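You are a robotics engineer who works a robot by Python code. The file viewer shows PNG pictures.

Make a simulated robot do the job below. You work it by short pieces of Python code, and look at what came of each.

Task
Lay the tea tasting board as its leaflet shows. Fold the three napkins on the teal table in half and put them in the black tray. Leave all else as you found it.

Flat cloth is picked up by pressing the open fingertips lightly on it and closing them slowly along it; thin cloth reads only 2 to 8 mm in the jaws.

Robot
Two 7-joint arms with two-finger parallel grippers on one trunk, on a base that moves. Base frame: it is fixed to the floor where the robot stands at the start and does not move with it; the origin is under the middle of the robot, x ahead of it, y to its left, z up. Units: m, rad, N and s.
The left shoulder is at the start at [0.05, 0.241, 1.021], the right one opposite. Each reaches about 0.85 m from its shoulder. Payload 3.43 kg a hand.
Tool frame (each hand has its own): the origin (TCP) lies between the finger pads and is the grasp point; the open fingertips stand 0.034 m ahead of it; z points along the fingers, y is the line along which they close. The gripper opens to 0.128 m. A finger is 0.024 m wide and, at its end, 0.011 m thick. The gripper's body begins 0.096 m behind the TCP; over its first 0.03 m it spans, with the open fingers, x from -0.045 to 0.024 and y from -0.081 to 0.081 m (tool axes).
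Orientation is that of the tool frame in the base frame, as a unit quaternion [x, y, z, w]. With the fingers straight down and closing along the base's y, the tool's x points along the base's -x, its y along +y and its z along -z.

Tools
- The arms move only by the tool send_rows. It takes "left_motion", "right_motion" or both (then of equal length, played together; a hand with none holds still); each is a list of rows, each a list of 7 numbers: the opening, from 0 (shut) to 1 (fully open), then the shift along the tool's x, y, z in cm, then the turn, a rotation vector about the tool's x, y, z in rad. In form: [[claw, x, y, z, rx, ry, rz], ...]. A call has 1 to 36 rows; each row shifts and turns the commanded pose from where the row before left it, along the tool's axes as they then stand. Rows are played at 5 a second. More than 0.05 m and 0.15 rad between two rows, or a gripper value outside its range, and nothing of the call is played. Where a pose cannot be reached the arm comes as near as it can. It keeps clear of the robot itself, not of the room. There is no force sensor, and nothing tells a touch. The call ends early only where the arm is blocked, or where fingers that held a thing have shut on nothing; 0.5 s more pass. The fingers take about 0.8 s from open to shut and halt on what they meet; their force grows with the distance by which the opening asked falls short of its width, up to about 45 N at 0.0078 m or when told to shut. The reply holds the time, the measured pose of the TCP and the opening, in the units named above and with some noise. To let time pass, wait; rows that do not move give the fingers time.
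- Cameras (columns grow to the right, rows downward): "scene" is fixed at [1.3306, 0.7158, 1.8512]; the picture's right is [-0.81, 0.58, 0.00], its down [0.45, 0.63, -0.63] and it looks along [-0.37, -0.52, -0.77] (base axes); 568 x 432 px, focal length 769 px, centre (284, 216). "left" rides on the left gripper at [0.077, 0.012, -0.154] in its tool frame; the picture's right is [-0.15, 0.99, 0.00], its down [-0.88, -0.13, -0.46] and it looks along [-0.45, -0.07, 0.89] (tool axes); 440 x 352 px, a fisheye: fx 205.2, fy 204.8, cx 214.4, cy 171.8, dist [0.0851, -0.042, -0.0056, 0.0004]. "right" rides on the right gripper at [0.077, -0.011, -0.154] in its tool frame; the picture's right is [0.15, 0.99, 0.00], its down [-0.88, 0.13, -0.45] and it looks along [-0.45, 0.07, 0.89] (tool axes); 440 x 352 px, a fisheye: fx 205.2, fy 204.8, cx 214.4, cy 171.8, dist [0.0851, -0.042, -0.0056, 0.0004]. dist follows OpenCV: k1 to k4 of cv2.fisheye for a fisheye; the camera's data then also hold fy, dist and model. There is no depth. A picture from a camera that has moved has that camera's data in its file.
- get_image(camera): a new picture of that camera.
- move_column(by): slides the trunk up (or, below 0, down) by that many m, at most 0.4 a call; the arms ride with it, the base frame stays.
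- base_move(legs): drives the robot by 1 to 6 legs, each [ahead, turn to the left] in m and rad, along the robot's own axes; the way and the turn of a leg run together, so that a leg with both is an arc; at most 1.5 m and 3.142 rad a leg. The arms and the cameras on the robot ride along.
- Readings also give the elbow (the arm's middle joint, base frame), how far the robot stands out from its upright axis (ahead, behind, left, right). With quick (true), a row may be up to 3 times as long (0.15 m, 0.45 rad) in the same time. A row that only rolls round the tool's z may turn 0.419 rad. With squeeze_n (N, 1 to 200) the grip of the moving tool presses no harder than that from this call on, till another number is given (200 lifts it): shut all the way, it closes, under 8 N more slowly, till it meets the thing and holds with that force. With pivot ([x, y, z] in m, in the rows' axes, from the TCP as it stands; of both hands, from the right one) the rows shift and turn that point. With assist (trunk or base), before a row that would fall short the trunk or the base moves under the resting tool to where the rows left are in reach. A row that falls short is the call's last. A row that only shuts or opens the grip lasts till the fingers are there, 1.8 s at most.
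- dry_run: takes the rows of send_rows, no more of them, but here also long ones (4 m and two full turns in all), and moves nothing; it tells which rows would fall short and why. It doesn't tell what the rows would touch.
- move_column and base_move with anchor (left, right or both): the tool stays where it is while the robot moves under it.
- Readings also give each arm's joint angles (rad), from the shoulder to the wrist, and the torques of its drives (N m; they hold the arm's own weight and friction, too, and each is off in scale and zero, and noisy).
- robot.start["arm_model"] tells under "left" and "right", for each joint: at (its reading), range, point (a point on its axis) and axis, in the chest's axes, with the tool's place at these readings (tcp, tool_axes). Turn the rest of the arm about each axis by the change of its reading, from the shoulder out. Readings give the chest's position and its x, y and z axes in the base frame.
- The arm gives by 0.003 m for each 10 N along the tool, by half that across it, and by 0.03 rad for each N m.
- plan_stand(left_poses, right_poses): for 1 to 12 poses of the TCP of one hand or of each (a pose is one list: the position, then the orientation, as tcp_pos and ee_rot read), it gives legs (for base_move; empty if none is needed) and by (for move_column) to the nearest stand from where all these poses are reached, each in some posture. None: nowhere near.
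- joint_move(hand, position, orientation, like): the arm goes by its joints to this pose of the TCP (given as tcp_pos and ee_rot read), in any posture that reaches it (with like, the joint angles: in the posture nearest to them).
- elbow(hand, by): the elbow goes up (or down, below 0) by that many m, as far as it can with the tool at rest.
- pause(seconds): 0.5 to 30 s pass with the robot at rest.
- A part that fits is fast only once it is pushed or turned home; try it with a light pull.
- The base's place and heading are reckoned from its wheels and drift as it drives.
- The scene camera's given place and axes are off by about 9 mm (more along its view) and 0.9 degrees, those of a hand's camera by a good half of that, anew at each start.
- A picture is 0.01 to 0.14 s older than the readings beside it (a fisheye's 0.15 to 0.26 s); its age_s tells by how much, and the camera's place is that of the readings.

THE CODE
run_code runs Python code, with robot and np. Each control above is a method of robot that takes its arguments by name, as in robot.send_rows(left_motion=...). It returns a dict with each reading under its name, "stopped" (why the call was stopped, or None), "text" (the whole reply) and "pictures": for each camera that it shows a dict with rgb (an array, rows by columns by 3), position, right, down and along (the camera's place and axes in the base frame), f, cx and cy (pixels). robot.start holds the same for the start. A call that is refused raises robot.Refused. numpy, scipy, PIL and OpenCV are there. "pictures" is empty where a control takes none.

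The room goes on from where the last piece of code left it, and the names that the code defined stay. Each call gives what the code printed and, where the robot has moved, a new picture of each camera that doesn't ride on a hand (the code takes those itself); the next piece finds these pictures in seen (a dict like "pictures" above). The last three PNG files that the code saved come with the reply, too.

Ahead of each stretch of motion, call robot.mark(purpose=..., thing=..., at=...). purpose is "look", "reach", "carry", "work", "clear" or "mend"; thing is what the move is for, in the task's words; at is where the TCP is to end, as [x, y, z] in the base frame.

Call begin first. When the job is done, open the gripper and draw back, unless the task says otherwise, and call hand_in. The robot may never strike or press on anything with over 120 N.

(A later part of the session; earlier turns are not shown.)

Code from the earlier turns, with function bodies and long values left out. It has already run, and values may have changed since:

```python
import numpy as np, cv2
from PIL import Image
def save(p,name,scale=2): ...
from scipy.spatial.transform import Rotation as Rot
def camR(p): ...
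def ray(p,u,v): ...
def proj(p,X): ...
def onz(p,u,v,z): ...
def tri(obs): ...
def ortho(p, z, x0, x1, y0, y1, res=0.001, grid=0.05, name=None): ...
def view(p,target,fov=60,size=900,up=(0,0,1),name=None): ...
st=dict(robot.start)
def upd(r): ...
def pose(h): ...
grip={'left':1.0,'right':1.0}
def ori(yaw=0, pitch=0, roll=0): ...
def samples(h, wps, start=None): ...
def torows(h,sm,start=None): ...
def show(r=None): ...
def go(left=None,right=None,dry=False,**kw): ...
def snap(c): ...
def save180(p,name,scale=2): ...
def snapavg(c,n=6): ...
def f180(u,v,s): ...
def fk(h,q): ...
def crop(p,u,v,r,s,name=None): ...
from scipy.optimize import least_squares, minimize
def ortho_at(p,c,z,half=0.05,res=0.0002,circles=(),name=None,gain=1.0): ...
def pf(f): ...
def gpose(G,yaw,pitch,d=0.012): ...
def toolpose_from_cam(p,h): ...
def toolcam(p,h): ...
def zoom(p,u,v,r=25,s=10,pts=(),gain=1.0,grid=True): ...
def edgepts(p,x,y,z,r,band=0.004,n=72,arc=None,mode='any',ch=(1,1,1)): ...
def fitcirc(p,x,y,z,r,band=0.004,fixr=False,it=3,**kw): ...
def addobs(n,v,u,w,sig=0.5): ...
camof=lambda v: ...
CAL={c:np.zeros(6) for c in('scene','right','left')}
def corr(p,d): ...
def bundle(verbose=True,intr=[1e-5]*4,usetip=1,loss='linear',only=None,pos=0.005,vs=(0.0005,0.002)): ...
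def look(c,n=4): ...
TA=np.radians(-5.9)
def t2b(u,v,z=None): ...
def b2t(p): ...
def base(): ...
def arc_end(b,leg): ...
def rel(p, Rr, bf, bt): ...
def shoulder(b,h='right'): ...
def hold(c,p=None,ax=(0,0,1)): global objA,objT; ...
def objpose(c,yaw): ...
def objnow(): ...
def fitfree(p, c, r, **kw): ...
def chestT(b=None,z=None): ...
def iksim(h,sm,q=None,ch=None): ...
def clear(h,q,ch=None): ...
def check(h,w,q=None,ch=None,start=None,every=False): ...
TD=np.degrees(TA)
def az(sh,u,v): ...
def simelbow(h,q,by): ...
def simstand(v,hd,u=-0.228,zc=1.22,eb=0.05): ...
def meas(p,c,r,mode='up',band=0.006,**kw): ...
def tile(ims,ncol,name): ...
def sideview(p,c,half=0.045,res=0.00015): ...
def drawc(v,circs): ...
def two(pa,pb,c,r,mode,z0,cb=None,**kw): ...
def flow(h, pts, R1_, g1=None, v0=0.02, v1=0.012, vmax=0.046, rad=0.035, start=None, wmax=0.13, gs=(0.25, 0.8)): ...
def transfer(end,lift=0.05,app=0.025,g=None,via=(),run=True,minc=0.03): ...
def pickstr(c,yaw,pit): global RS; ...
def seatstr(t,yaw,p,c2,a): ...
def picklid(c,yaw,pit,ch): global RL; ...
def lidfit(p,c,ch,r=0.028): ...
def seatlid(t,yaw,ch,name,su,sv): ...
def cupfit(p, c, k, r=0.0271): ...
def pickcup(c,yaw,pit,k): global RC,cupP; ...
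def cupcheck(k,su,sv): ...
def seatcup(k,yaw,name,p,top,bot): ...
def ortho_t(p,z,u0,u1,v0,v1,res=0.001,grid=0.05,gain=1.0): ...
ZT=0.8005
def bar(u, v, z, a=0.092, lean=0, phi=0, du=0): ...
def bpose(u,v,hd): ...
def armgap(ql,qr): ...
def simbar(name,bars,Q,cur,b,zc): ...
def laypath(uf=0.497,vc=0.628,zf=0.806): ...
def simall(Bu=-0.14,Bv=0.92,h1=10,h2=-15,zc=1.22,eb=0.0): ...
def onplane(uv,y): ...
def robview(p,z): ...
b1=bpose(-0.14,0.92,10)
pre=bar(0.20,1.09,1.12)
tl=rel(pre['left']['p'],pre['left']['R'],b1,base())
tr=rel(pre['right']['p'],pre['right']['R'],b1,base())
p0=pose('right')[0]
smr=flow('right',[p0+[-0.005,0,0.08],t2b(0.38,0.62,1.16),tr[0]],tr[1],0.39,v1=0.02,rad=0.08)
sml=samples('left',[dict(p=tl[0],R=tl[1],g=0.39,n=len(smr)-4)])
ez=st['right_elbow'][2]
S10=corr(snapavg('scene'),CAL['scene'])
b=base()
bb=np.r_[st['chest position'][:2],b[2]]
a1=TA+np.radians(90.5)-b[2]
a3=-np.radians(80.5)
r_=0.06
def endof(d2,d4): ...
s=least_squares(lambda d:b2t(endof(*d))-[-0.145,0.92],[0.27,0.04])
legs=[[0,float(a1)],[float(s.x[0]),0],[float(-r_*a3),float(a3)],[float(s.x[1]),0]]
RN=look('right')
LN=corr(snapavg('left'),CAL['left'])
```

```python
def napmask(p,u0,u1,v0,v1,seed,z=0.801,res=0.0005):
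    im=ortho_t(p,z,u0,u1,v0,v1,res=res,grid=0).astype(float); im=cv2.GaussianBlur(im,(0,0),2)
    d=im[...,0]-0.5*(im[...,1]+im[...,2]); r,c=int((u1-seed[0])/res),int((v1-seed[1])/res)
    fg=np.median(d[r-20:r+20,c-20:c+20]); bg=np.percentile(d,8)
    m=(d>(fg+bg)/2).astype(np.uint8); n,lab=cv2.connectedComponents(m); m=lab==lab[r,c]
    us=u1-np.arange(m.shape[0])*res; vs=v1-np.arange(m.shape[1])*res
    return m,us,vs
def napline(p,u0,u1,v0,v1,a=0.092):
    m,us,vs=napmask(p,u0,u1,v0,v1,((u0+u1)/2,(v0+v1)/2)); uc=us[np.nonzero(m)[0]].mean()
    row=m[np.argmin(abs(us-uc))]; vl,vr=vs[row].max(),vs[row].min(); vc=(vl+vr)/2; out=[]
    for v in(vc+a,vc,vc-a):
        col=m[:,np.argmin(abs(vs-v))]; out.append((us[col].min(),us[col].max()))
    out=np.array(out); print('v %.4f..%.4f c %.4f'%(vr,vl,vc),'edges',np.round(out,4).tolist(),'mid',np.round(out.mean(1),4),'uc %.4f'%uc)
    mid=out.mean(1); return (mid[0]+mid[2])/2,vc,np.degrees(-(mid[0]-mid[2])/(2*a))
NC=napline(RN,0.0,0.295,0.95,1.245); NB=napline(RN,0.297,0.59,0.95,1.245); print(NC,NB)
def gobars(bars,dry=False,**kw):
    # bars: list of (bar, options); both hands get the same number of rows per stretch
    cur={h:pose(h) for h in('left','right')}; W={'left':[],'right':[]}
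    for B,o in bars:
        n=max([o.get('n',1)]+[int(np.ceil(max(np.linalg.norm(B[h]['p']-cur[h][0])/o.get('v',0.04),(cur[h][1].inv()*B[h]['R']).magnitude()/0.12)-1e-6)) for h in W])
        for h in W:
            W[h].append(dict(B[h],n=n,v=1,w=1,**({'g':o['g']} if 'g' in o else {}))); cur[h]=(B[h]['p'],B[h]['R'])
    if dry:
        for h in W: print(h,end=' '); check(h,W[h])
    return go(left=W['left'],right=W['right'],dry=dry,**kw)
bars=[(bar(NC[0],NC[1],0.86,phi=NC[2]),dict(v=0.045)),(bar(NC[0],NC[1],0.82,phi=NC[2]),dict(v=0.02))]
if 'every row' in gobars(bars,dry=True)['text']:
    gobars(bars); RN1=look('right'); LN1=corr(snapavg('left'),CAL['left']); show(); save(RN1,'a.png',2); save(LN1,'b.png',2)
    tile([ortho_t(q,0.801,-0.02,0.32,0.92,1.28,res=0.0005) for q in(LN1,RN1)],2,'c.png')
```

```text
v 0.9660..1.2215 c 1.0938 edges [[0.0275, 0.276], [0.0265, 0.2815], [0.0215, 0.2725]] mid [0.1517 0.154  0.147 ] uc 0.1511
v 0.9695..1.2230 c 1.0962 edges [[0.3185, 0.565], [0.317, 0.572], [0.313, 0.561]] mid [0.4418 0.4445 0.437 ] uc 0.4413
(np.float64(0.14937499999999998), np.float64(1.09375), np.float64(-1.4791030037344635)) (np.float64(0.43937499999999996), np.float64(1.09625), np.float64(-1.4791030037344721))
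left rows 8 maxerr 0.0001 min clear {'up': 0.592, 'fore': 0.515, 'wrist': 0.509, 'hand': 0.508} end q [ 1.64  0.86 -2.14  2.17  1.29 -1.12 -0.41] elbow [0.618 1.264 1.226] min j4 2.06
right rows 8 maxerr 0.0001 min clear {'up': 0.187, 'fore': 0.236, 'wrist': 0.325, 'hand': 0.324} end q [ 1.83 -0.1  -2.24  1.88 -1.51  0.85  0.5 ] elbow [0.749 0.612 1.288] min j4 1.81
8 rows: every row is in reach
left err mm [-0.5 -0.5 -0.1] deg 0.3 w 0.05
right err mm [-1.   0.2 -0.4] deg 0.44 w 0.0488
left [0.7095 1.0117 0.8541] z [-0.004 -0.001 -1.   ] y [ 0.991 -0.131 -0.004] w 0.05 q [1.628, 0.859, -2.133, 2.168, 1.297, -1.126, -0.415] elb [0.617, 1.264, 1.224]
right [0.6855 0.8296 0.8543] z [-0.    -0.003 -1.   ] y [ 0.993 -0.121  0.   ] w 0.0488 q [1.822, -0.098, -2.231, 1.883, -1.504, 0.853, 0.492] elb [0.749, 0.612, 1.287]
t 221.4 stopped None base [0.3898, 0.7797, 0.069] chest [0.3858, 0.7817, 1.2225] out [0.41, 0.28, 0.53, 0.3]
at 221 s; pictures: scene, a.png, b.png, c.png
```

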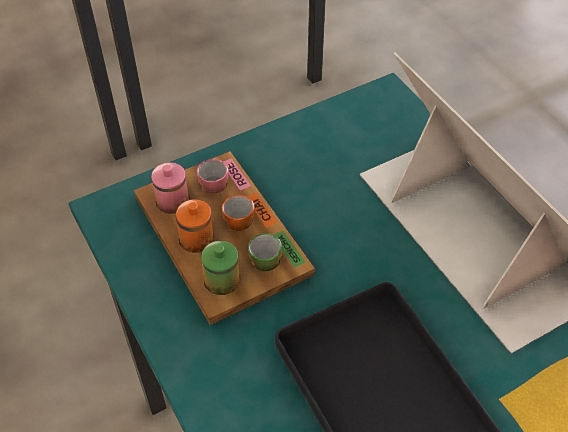

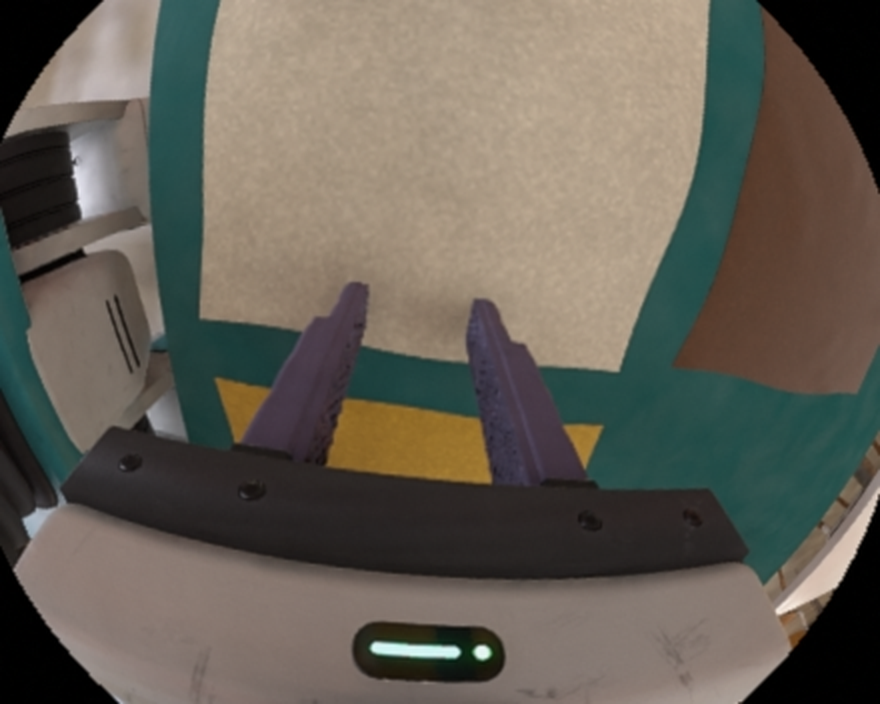

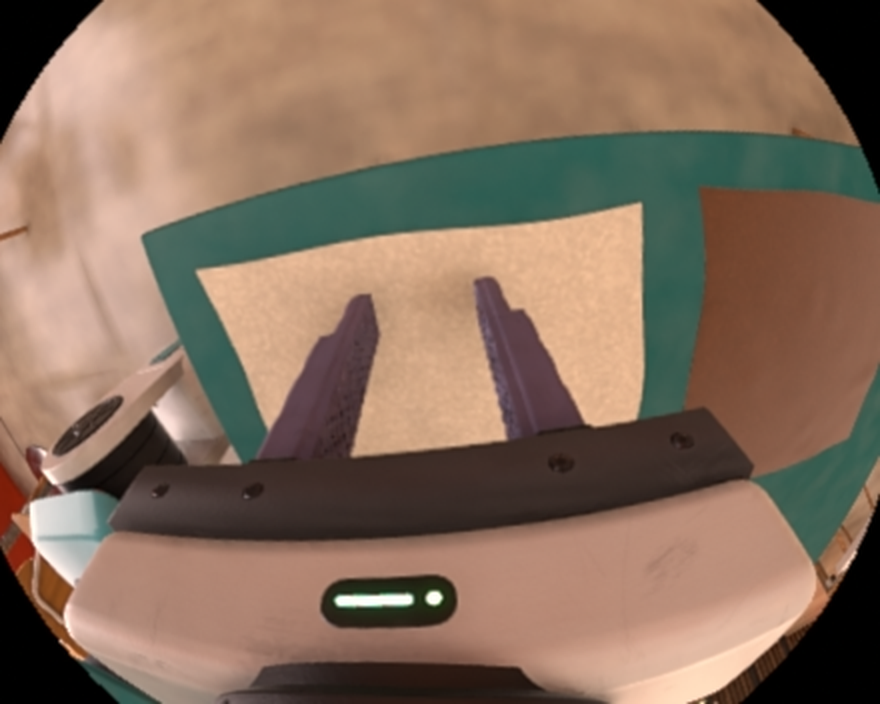

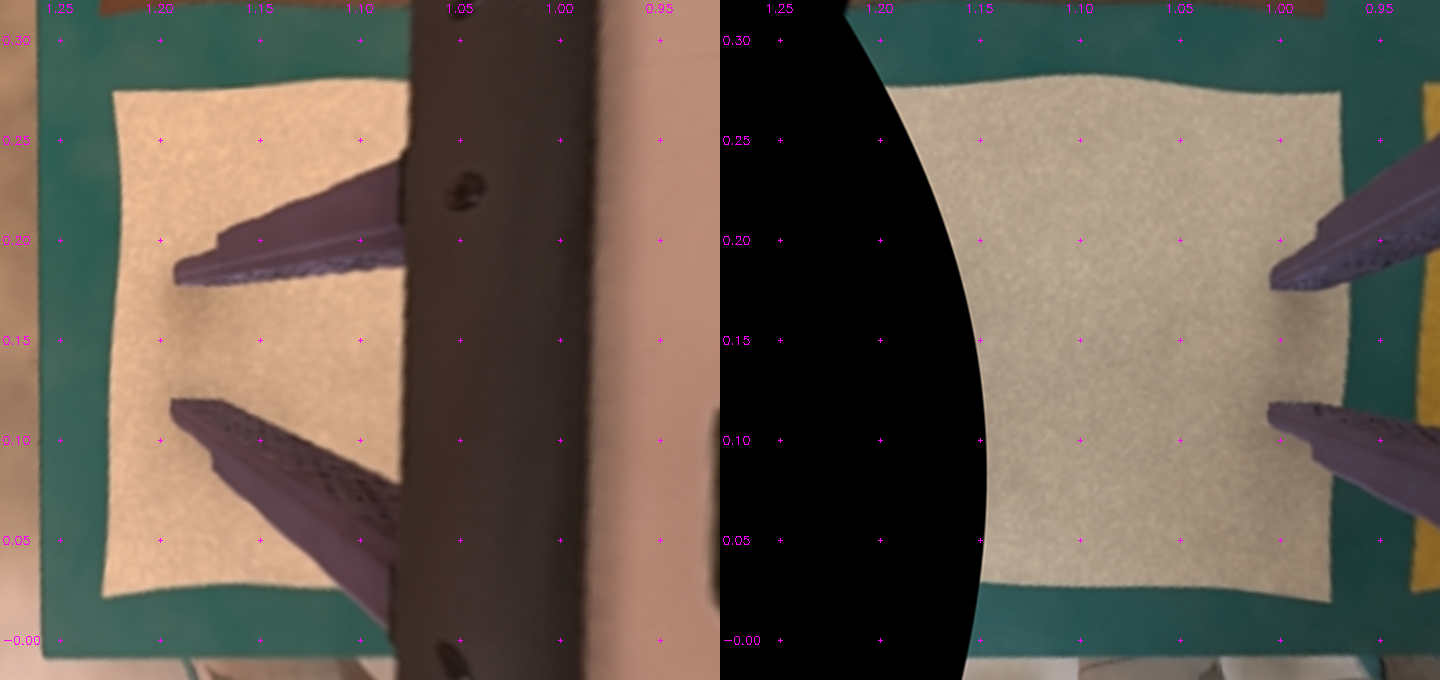

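```python
NC=(0.1497,1.095,-0.9)
def tips():
    out={}
    for h in('left','right'):
        p,Rr=pose(h); t=p+Rr.apply([0,0,0.034]); out[h]=np.r_[b2t(t),t[2]]; print(h,'tip',np.round(out[h],4),'ydir z %.4f'%Rr.apply([0,1,0])[2],'tq',st[h+'_joint torques'],'w',st[h+'_grip_width'])
    return out
tips()
gobars([(bar(NC[0],NC[1],0.807,phi=NC[2]),dict(v=0.007)),(bar(NC[0],NC[1],0.8000,phi=NC[2]),dict(v=0.003))]); tips();
```

```text
left tip [0.1513 1.1855 0.8201] ydir z -0.0041 tq [8.8, -0.54, 5.62, 1.05, -0.06, 0.1, 0.04] w 0.05
right tip [0.1463 1.0018 0.8203] ydir z 0.0002 tq [14.97, 1.71, 3.59, -1.72, 0.03, -0.23, 0.19] w 0.0488
left err mm [ 0.5 -0.1  1.3] deg 0.52 w 0.05
right err mm [ 0.  -0.1  1. ] deg 0.24 w 0.0488
left tip [0.1517 1.1872 0.8013] ydir z 0.0010 tq [8.3, -0.48, 4.95, 1.38, 0.27, 0.14, -0.06] w 0.05
right tip [0.1483 1.0029 0.801 ] ydir z 0.0002 tq [14.13, 1.38, 3.0, -1.37, 0.12, -0.26, 0.11] w 0.0488
at 223 s; pictures: scene
```

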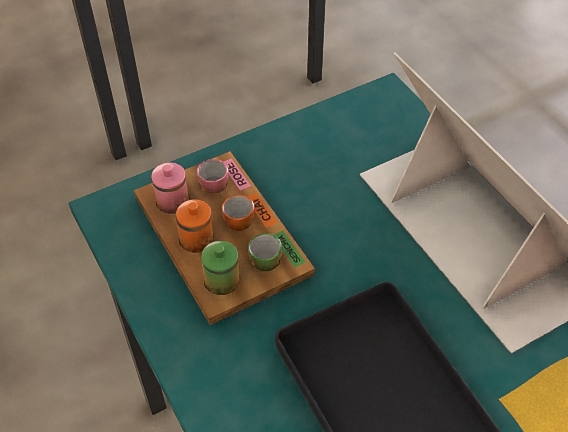

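```python
def pinch(extra=0.1):
    gs=list(np.arange(0.39-0.04,0.08,-0.04))+[0.05,0.0,0.0,0.0]
    rows=[[grip['right'],0,0,extra,0,0,0]]+[[float(g),0,0,0,0,0,0] for g in gs]
    r=upd(robot.send_rows(left_motion=rows,right_motion=rows,squeeze_n=25)); grip['left']=grip['right']=0.0; print(r['stopped']); tips()
def both(nm=None,u0=-0.02,u1=0.32,v0=0.92,v1=1.28,z=0.801):
    a=look('right'); b_=corr(snapavg('left',4),CAL['left']); b_['tcp']=pose('left')
    Image.fromarray(np.hstack([cv2.resize(q['rgb'][:270],None,fx=2,fy=2,interpolation=cv2.INTER_CUBIC) for q in(b_,a)])).save('a.png')
    if nm: tile([ortho_t(q,z,u0,u1,v0,v1,res=0.0006) for q in(b_,a)],2,'c.png')
    return b_,a
robot.mark(purpose='work',thing='cream napkin',at=list(bar(0.15,1.095,0.96)['right']['p']))
pinch(); LN2,RN2=both(1)
```

```text
None
left tip [0.152  1.1864 0.8013] ydir z 0.0056 tq [7.99, 0.25, 4.19, 0.46, -0.29, 0.01, -0.01] w 0.0019
right tip [0.1482 1.0034 0.8011] ydir z -0.0004 tq [13.61, 1.4, 2.43, -0.58, 0.33, 0.02, 0.19] w 0.002
at 233 s; pictures: scene, a.png, c.png
```

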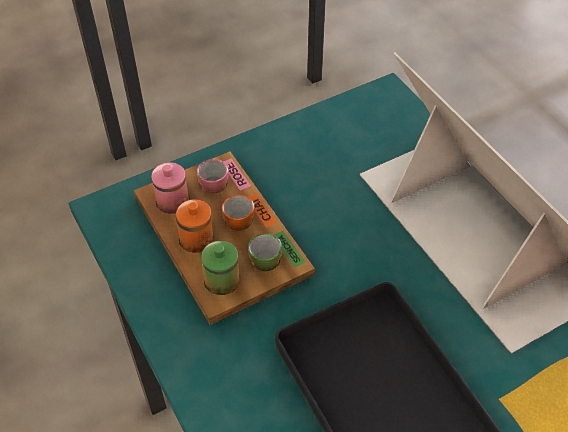

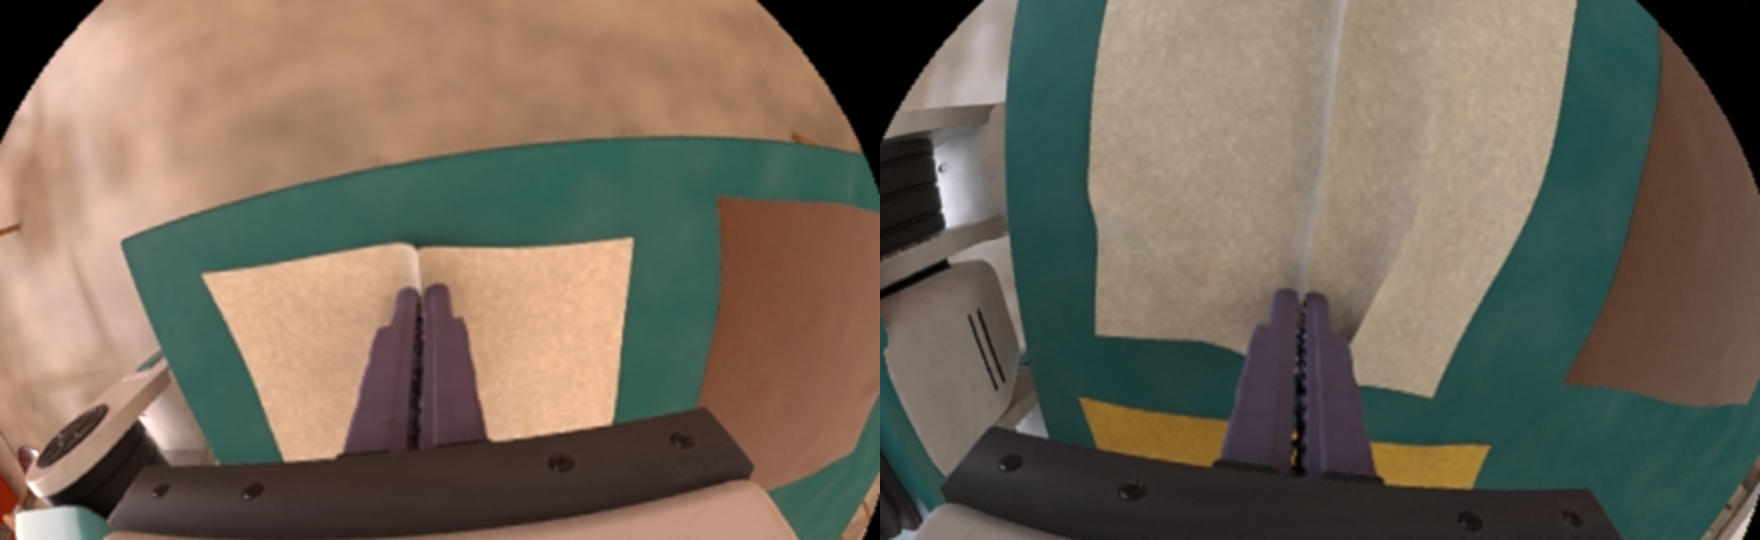

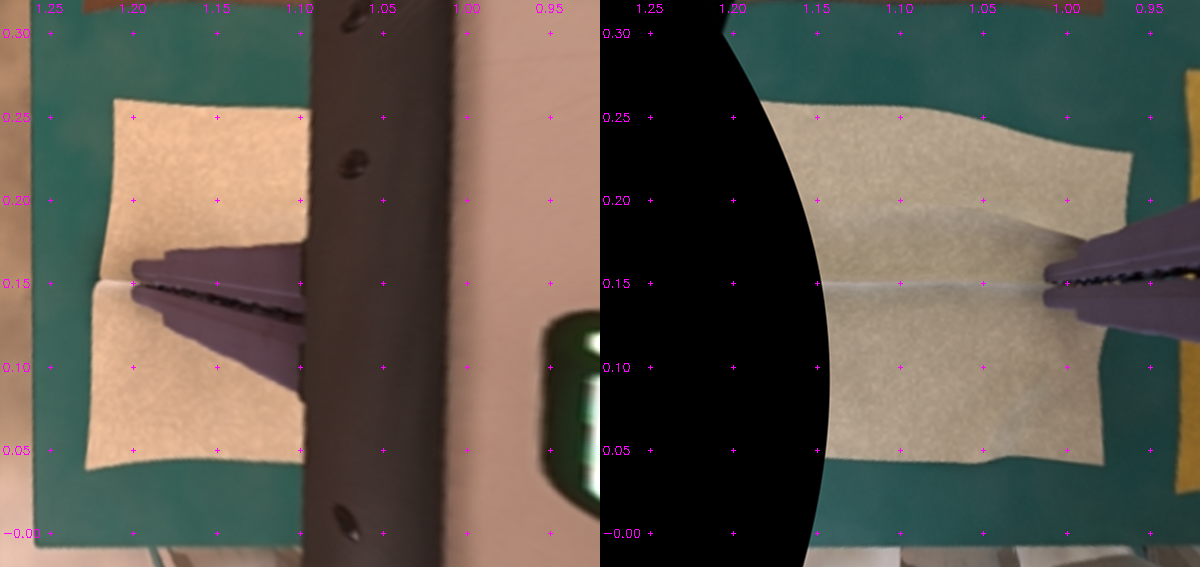

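```python
bars=[(bar(NC[0],NC[1],0.83,phi=NC[2]),dict(v=0.01)),(bar(NC[0]+0.01,NC[1],0.92,phi=NC[2]),dict(v=0.018)),(bar(0.20,1.08,0.96,phi=NC[2]),dict(v=0.02))]
gobars(bars); upd(robot.pause(seconds=0.5)); tips(); LN3,RN3=both()
```

```text
left err mm [ 0.4 -0.6 -2.3] deg 0.27 w 0.0019
right err mm [ 1.2 -0.1 -2.3] deg 0.16 w 0.002
left tip [0.202  1.1719 0.9578] ydir z -0.0002 tq [9.34, -0.67, 6.11, -1.43, -0.08, -0.16, -0.02] w 0.0019
right tip [0.1993 0.9882 0.9573] ydir z 0.0015 tq [16.14, 2.21, 3.93, -2.93, 0.14, 0.36, 0.17] w 0.002
at 238 s; pictures: scene, a.png
```

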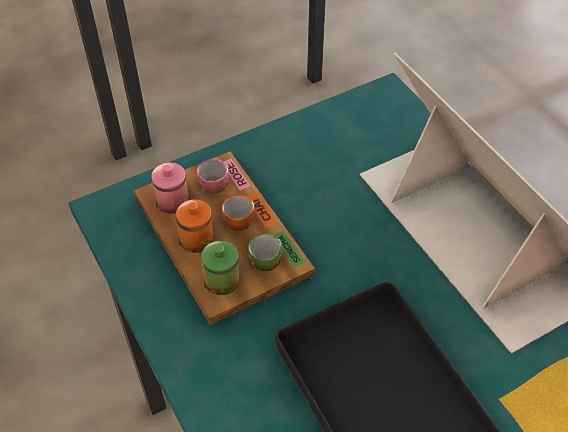

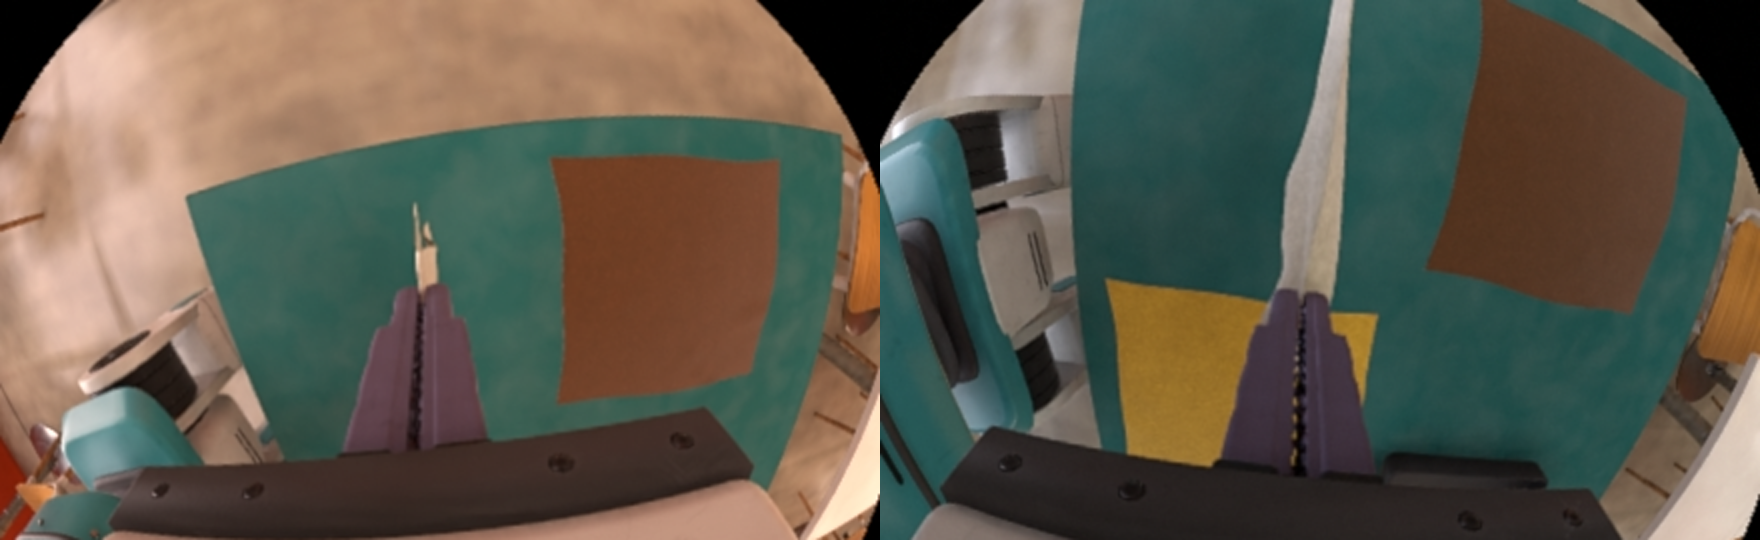

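```python
robot.mark(purpose='carry',thing='cream napkin',at=list(bar(0.375,0.628,0.812,lean=8)['right']['p']))
b=base(); upd(robot.base_move(legs=[[0,float(TA+np.radians(-15)-b[2])]])); show(); tips()
bars=[(bar(0.36,0.78,0.965,lean=10,phi=-10),dict(v=0.035)),(bar(0.46,0.66,0.96,lean=22,phi=0),dict(v=0.03)),(bar(0.485,0.628,0.955,lean=26,phi=0),dict(v=0.015))]
if 'every row' in gobars(bars,dry=True)['text']:
    gobars(bars); upd(robot.pause(seconds=0.5)); tips(); LN4,RN4=both(1,0.26,0.62,0.40,0.90,0.826); show()
    Sa=corr(snapavg('scene'),CAL['scene']); Image.fromarray(zoom(Sa,350,340,r=100,s=5,gain=1.3,grid=False)).save('b.png')
```

```text
left [0.8097 0.8414 0.9917] z [-0.     0.004 -1.   ] y [ 0.88  -0.474 -0.002] w 0.0019 q [1.899, 0.808, -1.932, 2.086, 1.71, -1.361, -0.539] elb [0.777, 1.133, 1.288]
right [0.7225 0.6801 0.9914] z [ 0.001 -0.002 -1.   ] y [ 0.882 -0.472  0.002] w 0.002 q [2.044, 0.141, -2.011, 1.894, -1.199, 1.108, 0.176] elb [0.62, 0.428, 1.355]
t 243.5 stopped stopped in leg 1: the robot was blocked (the scanner: something stands in the base's way); the commanded pose is now the measured one base [0.3874, 0.7832, -0.301] chest [0.3858, 0.7817, 1.2216] out [0.46, 0.28, 0.52, 0.33]
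left tip [0.2686 1.0266 0.9577] ydir z -0.0024 tq [9.46, -1.06, 6.34, -1.4, -0.06, -0.1, -0.02] w 0.0019
right tip [0.1985 0.857  0.9574] ydir z 0.0017 tq [16.37, 2.32, 4.07, -3.22, 0.14, 0.25, 0.2] w 0.002
left rows 16 maxerr 0.0001 min clear {'up': 0.328, 'fore': 0.209, 'wrist': 0.202, 'hand': 0.159} end q [ 1.64 -0.36 -1.94  0.53  1.52 -1.22 -0.41] elbow [0.739 0.792 1.233] min j4 0.53
right rows 16 maxerr 0.0001 min clear {'up': 0.176, 'fore': 0.136, 'wrist': 0.118, 'hand': 0.066} end q [ 1.79  0.58 -2.08  1.16 -1.4   0.87 -1.21] elbow [0.567 0.309 1.271] min j4 1.16
16 rows: left hand would fall short: row 16 (row 16: the arm would meet the robot's body; short by 0.007 m and 0.017 rad; no clear posture reaches the last pose from here; it does with the base 0.1 m ahead and 0.0 to the left and the trunk moved by -0.15; it does with the tool turned by [-0.035, -0.262, 0.0] rad about the base axes; with assist the robot looks for a place from which the rows are in reach)
at 244 s; pictures: scene
```

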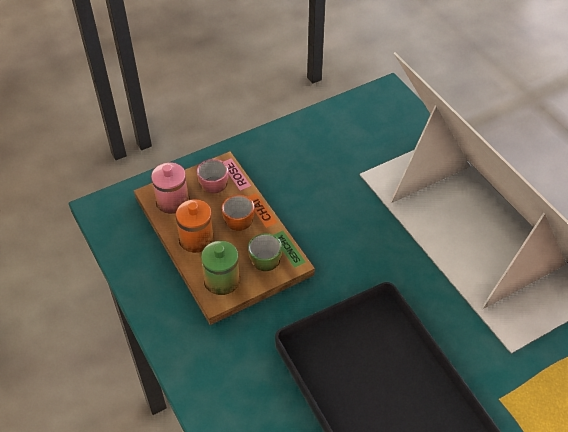

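```python
def bar(u,v,z,a=0.092,lean=0,phi=0,sl=0,sr=0):
    Zr=Rot.from_euler('z',TD+phi,degrees=True); c=t2b(u,v,z); out={}
    for h,s,sd in(('left',1,sl),('right',-1,sr)):
        Rr=Zr*Rot.from_euler('y',-lean,degrees=True)*Rot.from_euler('x',-sd,degrees=True)*ori(90,0,180)
        out[h]=dict(p=c+Zr.apply([0,s*a,0])-Rr.apply([0,0,0.034]),R=Rr)
    return out
print(bar(0.4,0.6,0.9,sl=10)['left']['R'].apply([0,0,1]))
VC=0.628; PH=-1.0
def lay(uf,vc=VC,dz=0.0):
    pts=[(0,0.917,28,0.012),(-0.02,0.903,25,0.012),(-0.042,0.885,22,0.014),(-0.067,0.86,18,0.014),(-0.092,0.835,14,0.012),(-0.107,0.819,11,0.008),(-0.117,0.811,10,0.006)]
    return [(bar(uf+d,vc,z+dz,lean=l,phi=PH,sl=10,sr=3),dict(v=s)) for d,z,l,s in pts]
bars=[(bar(0.36,0.78,0.965,lean=10,phi=-10,sl=4),dict(v=0.035)),(bar(0.455,0.66,0.96,lean=24,phi=PH,sl=9,sr=3),dict(v=0.03)),(bar(0.48,VC,0.95,lean=28,phi=PH,sl=10,sr=3),dict(v=0.015))]
if 'every row' in gobars(bars+lay(0.492),dry=True)['text']:
    gobars(bars); upd(robot.pause(seconds=0.5)); tips(); LN4,RN4=both(1,0.26,0.62,0.40,0.90,0.826); show()
    Sa=corr(snapavg('scene'),CAL['scene']); Image.fromarray(zoom(Sa,350,340,r=100,s=5,gain=1.3,grid=False)).save('b.png')
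```

```text
[-0.01784974 -0.17272833 -0.98480775]
left rows 35 maxerr 0.0001 min clear {'up': 0.371, 'fore': 0.167, 'wrist': 0.162, 'hand': 0.139} end q [ 1.44 -0.12 -1.92  0.96  1.52 -1.01 -0.25] elbow [0.776 0.852 1.174] min j4 0.86
right rows 35 maxerr 0.0001 min clear {'up': 0.141, 'fore': 0.051, 'wrist': 0.107, 'hand': 0.066} end q [ 1.66  0.59 -2.23  1.3  -1.46  0.88 -1.05] elbow [0.568 0.305 1.232] min j4 1.18
35 rows: every row is in reach
left err mm [ 0.  -1.8  0.6] deg 0.19 w 0.0019
right err mm [-0.9 -0.9 -0.2] deg 0.24 w 0.002
left tip [0.4819 0.7188 0.9507] ydir z 0.4706 tq [13.66, 2.52, 4.47, -3.01, -0.54, -0.23, -0.02] w 0.0019
right tip [0.4775 0.5355 0.95  ] ydir z 0.4730 tq [22.2, 0.83, 4.04, -4.73, -0.39, -0.23, 0.16] w 0.002
left [0.9754 0.5214 0.9802] z [ 0.439 -0.23  -0.868] y [ 0.876 -0.104  0.471] w 0.0019 q [1.669, -0.106, -1.902, 0.962, 1.408, -1.035, -0.241] elb [0.781, 0.856, 1.245]
right [0.9514 0.3354 0.98  ] z [ 0.463 -0.108 -0.88 ] y [ 0.875 -0.107  0.473] w 0.002 q [1.826, 0.6, -2.135, 1.281, -1.543, 0.824, -1.014] elb [0.561, 0.305, 1.278]
t 248.7 stopped None base [0.3874, 0.7832, -0.301] chest [0.3858, 0.7816, 1.2215] out [0.7, 0.28, 0.3, 0.48]
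at 249 s; pictures: scene, a.png, c.png, b.png
```

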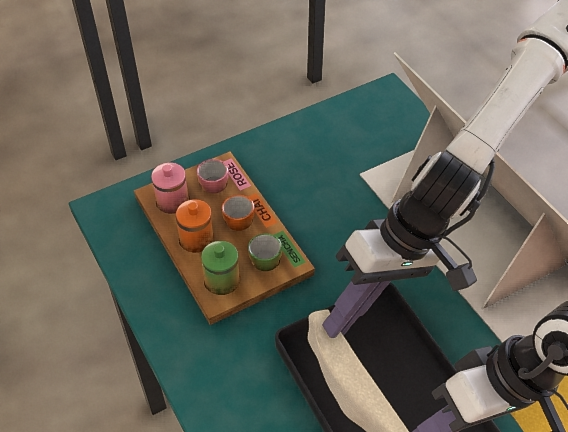

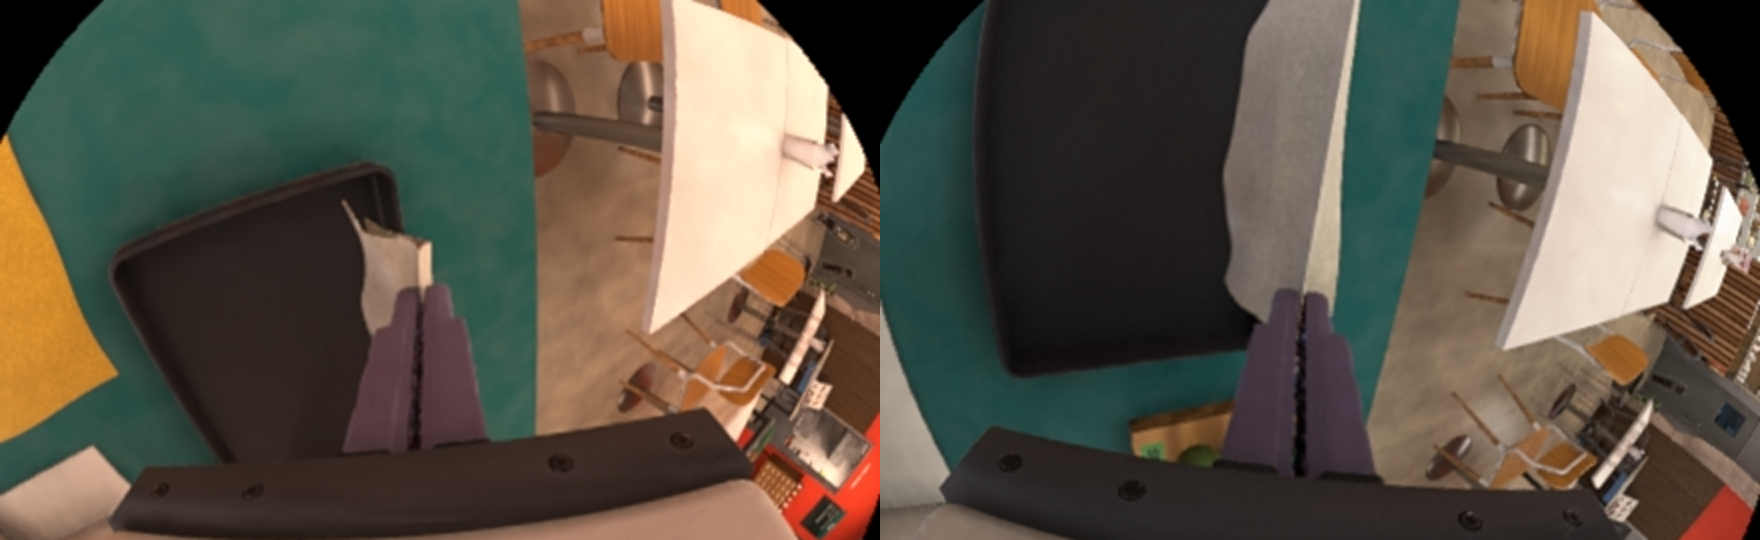

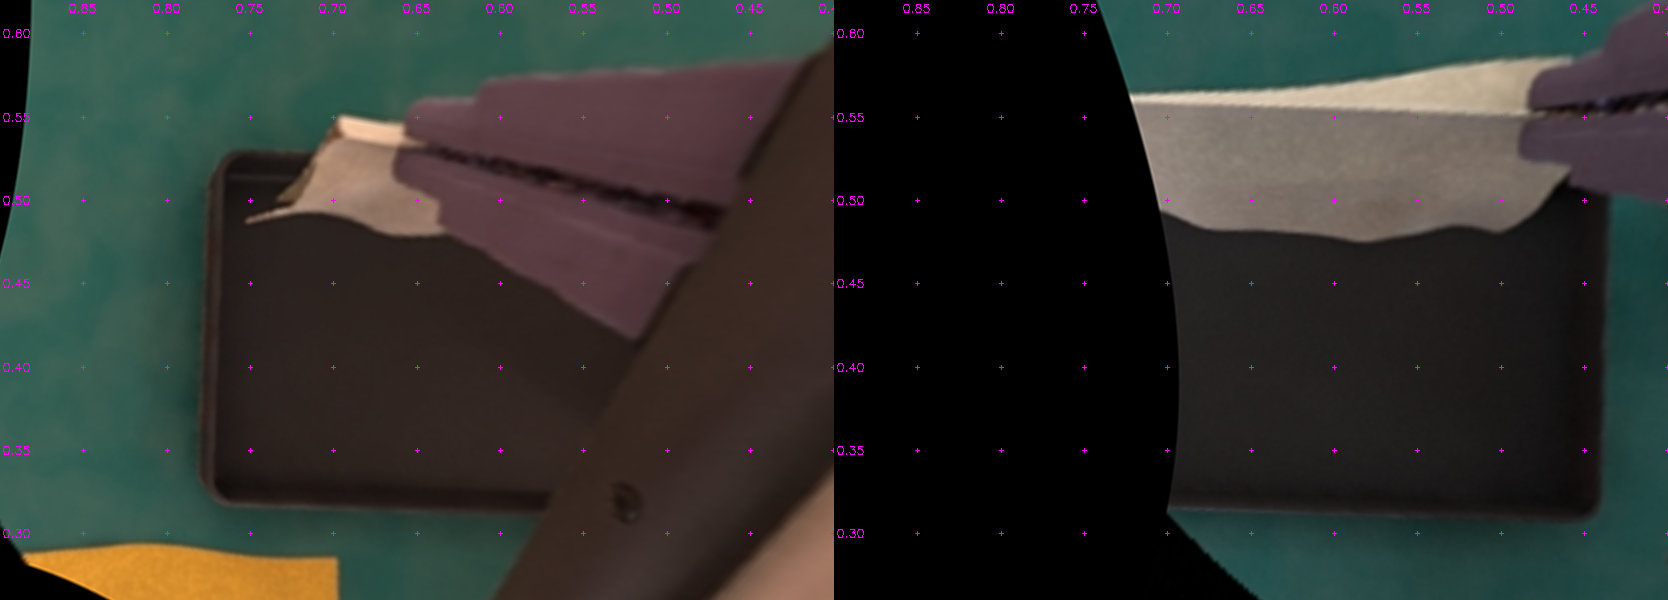

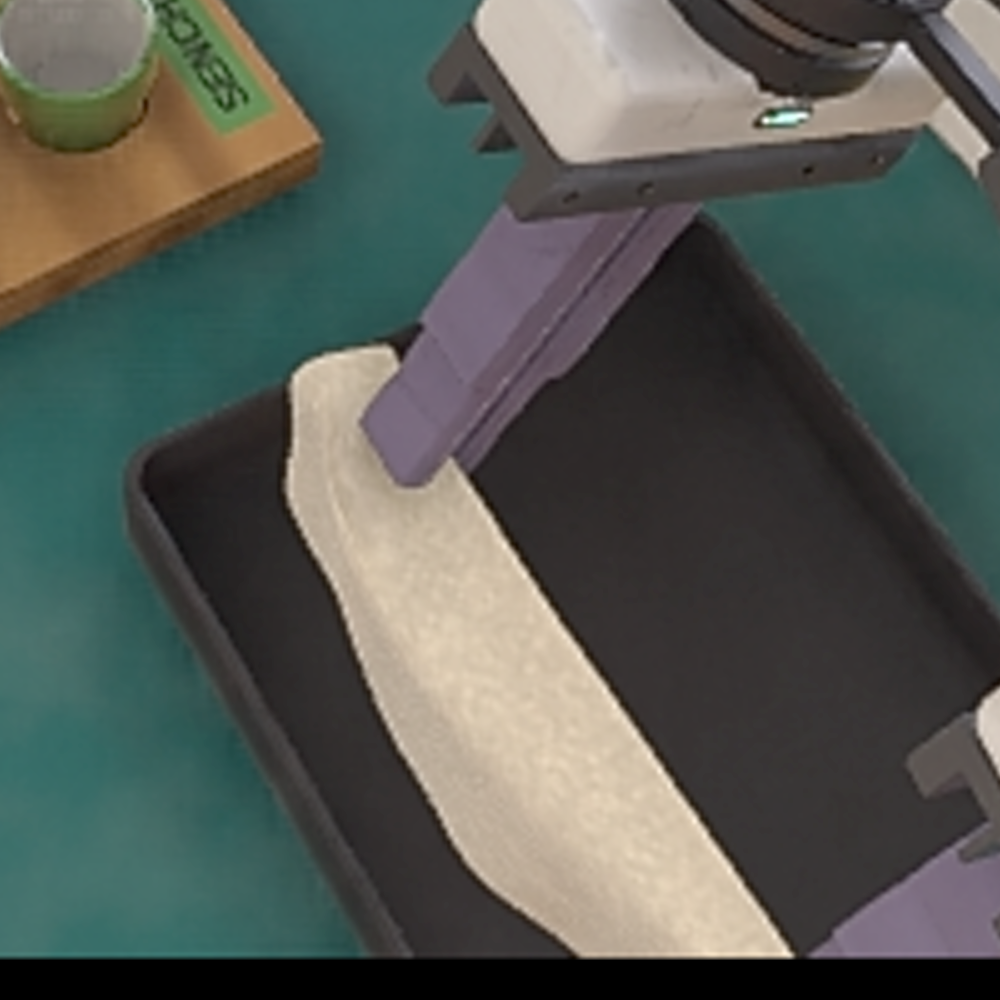

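```python
VC=0.622; PH=-1.3
def lay(uend=0.368,zend=0.812,vc=VC):
    pts=[(0.548,0.948,42,0.025),(0.548,0.914,42,0.014),(0.50,0.90,34,0.014),(0.46,0.877,27,0.014),(0.42,0.848,19,0.014),(uend+0.02,zend+0.013,13,0.012),(uend,zend,10,0.008)]
    return [(bar(u,vc,z,lean=l,phi=PH,sl=10,sr=3),dict(v=s)) for u,z,l,s in pts]
if 'every row' in gobars(lay(),dry=True)['text']:
    gobars(lay()); upd(robot.pause(seconds=0.5)); tips(); LN5,RN5=both(1,0.26,0.62,0.40,0.90,0.808); show()
    Sa=corr(snapavg('scene'),CAL['scene']); Image.fromarray(zoom(Sa,370,340,r=100,s=5,gain=1.3,grid=False)).save('b.png')
```

```text
left rows 25 maxerr 0.0001 min clear {'up': 0.357, 'fore': 0.159, 'wrist': 0.154, 'hand': 0.131} end q [ 1.43 -0.13 -1.91  0.96  1.5  -1.02 -0.24] elbow [0.775 0.849 1.172] min j4 0.75
right rows 25 maxerr 0.0001 min clear {'up': 0.139, 'fore': 0.048, 'wrist': 0.1, 'hand': 0.061} end q [ 1.66  0.62 -2.22  1.33 -1.48  0.88 -1.04] elbow [0.56  0.298 1.233] min j4 1.12
25 rows: every row is in reach
left err mm [-0.5  0.2  0.1] deg 0.12 w 0.0019
right err mm [-0.5  0.5  0.4] deg 0.3 w 0.002
left tip [0.3694 0.714  0.812 ] ydir z 0.1726 tq [12.67, 0.29, 4.38, -1.37, -0.19, -0.37, 0.01] w 0.0019
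right tip [0.3651 0.5303 0.8121] ydir z 0.1686 tq [20.68, 1.62, 3.44, -3.6, -0.36, 0.35, 0.16] w 0.002
left [0.8728 0.5268 0.845 ] z [ 0.147 -0.193 -0.97 ] y [ 0.977 -0.125  0.173] w 0.0019 q [1.428, -0.136, -1.904, 0.962, 1.499, -1.019, -0.239] elb [0.774, 0.849, 1.172]
right [0.8492 0.3405 0.8456] z [ 0.16  -0.074 -0.984] y [ 0.978 -0.124  0.169] w 0.002 q [1.621, 0.642, -2.154, 1.328, -1.531, 0.923, -1.038] elb [0.557, 0.295, 1.224]
t 255.9 stopped None base [0.3874, 0.7832, -0.301] chest [0.3858, 0.7817, 1.2222] out [0.62, 0.28, 0.3, 0.49]
at 256 s; pictures: scene, a.png, c.png, b.png
```

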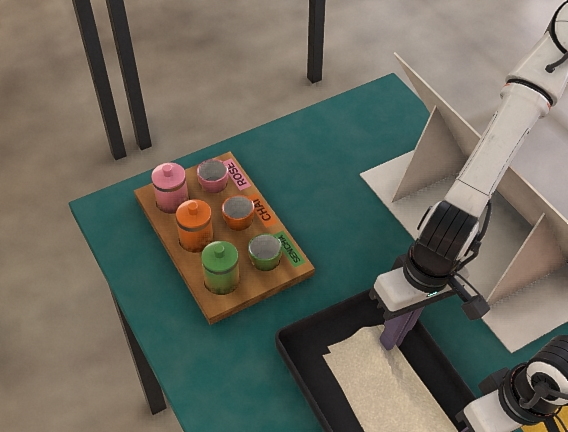

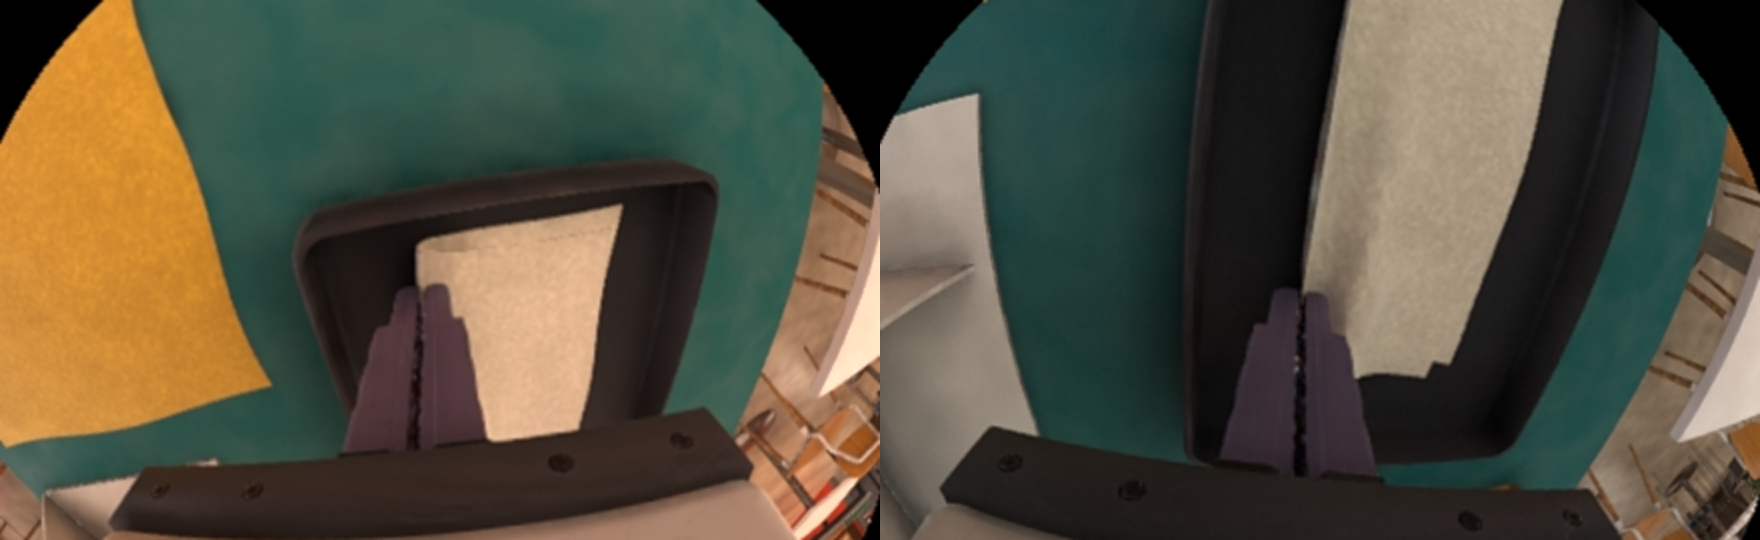

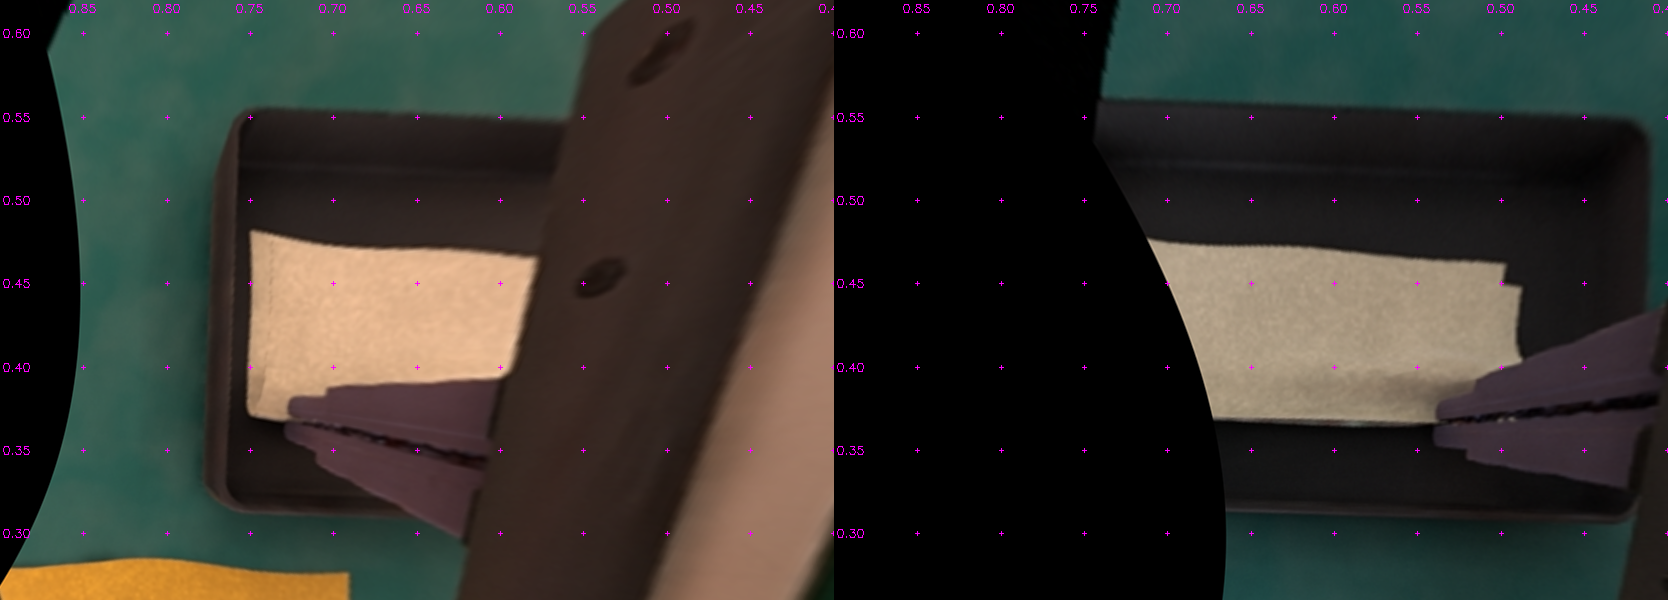

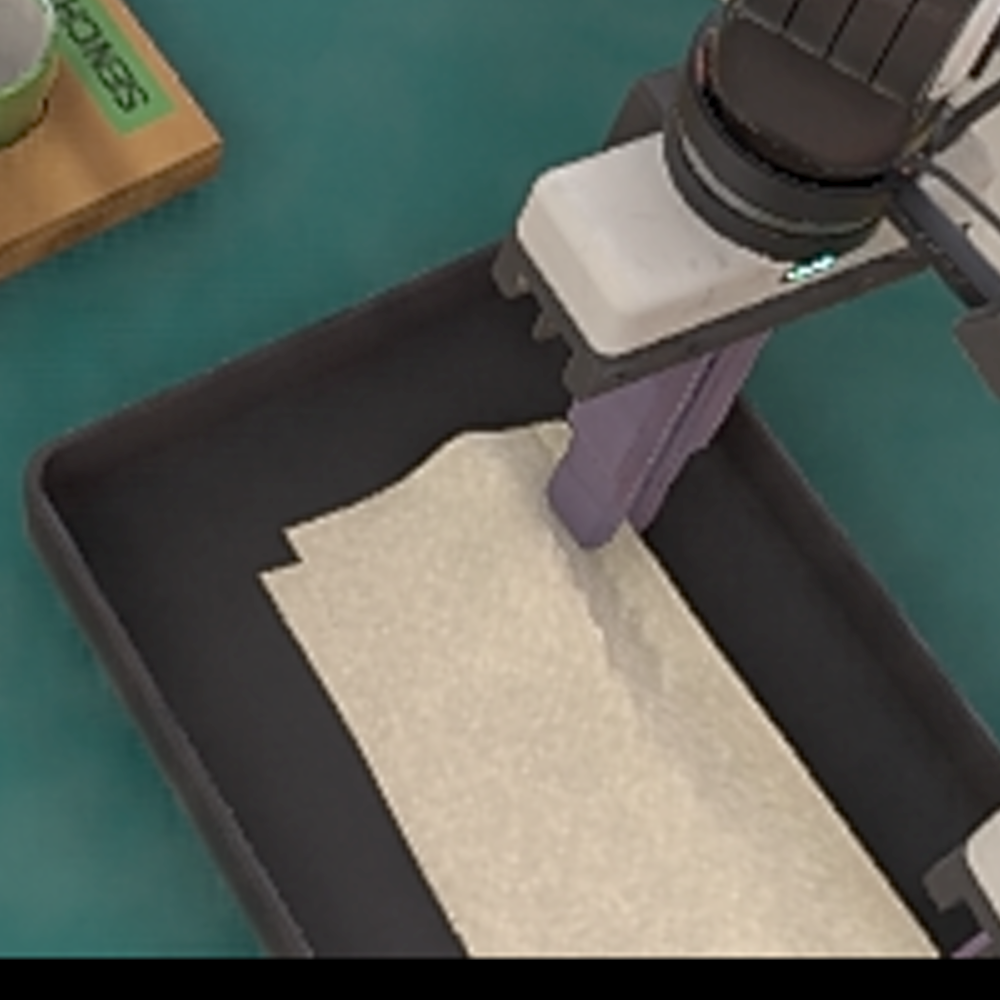

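```python
def release(uend=0.368,zend=0.812,vc=VC):
    B=lambda u,z,l,v=vc: bar(u,v,z,lean=l,phi=PH,sl=10,sr=3)
    gobars([(B(uend,zend,10),dict(g=0.13,n=1)),(B(uend,zend,10),dict(n=1)),(B(uend-0.012,zend+0.014,10),dict(v=0.007)),(B(uend-0.014,zend+0.04,8),dict(v=0.014)),(B(0.385,0.93,8,vc+0.04),dict(v=0.035,g=0.39))])
robot.mark(purpose='clear',thing='cream napkin',at=list(bar(0.385,0.66,0.93)['right']['p']))
release(); upd(robot.pause(seconds=0.5)); LN6,RN6=both(1,0.26,0.62,0.40,0.90,0.808); show()
Sa=corr(snapavg('scene'),CAL['scene']); Image.fromarray(zoom(Sa,370,340,r=100,s=5,gain=1.3,grid=False)).save('b.png')
```

```text
left err mm [0.4 1.3 0.4] deg 0.17 w 0.05
right err mm [ 0.6 -0.4  0.6] deg 0.19 w 0.05
left [0.8957 0.5657 0.963 ] z [ 0.114 -0.185 -0.976] y [ 0.983 -0.125  0.138] w 0.05 q [1.644, 0.044, -1.789, 1.166, 1.637, -1.199, -0.281] elb [0.8, 0.899, 1.2399]
right [0.8725 0.3774 0.9638] z [ 0.133 -0.067 -0.989] y [ 0.982 -0.124  0.14 ] w 0.05 q [1.829, 0.581, -2.086, 1.347, -1.384, 1.171, -1.04] elb [0.565, 0.31, 1.281]
t 259.3 stopped None base [0.3874, 0.7832, -0.301] chest [0.3858, 0.7817, 1.2216] out [0.64, 0.28, 0.3, 0.47]
at 259 s; pictures: scene, a.png, c.png, b.png
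```

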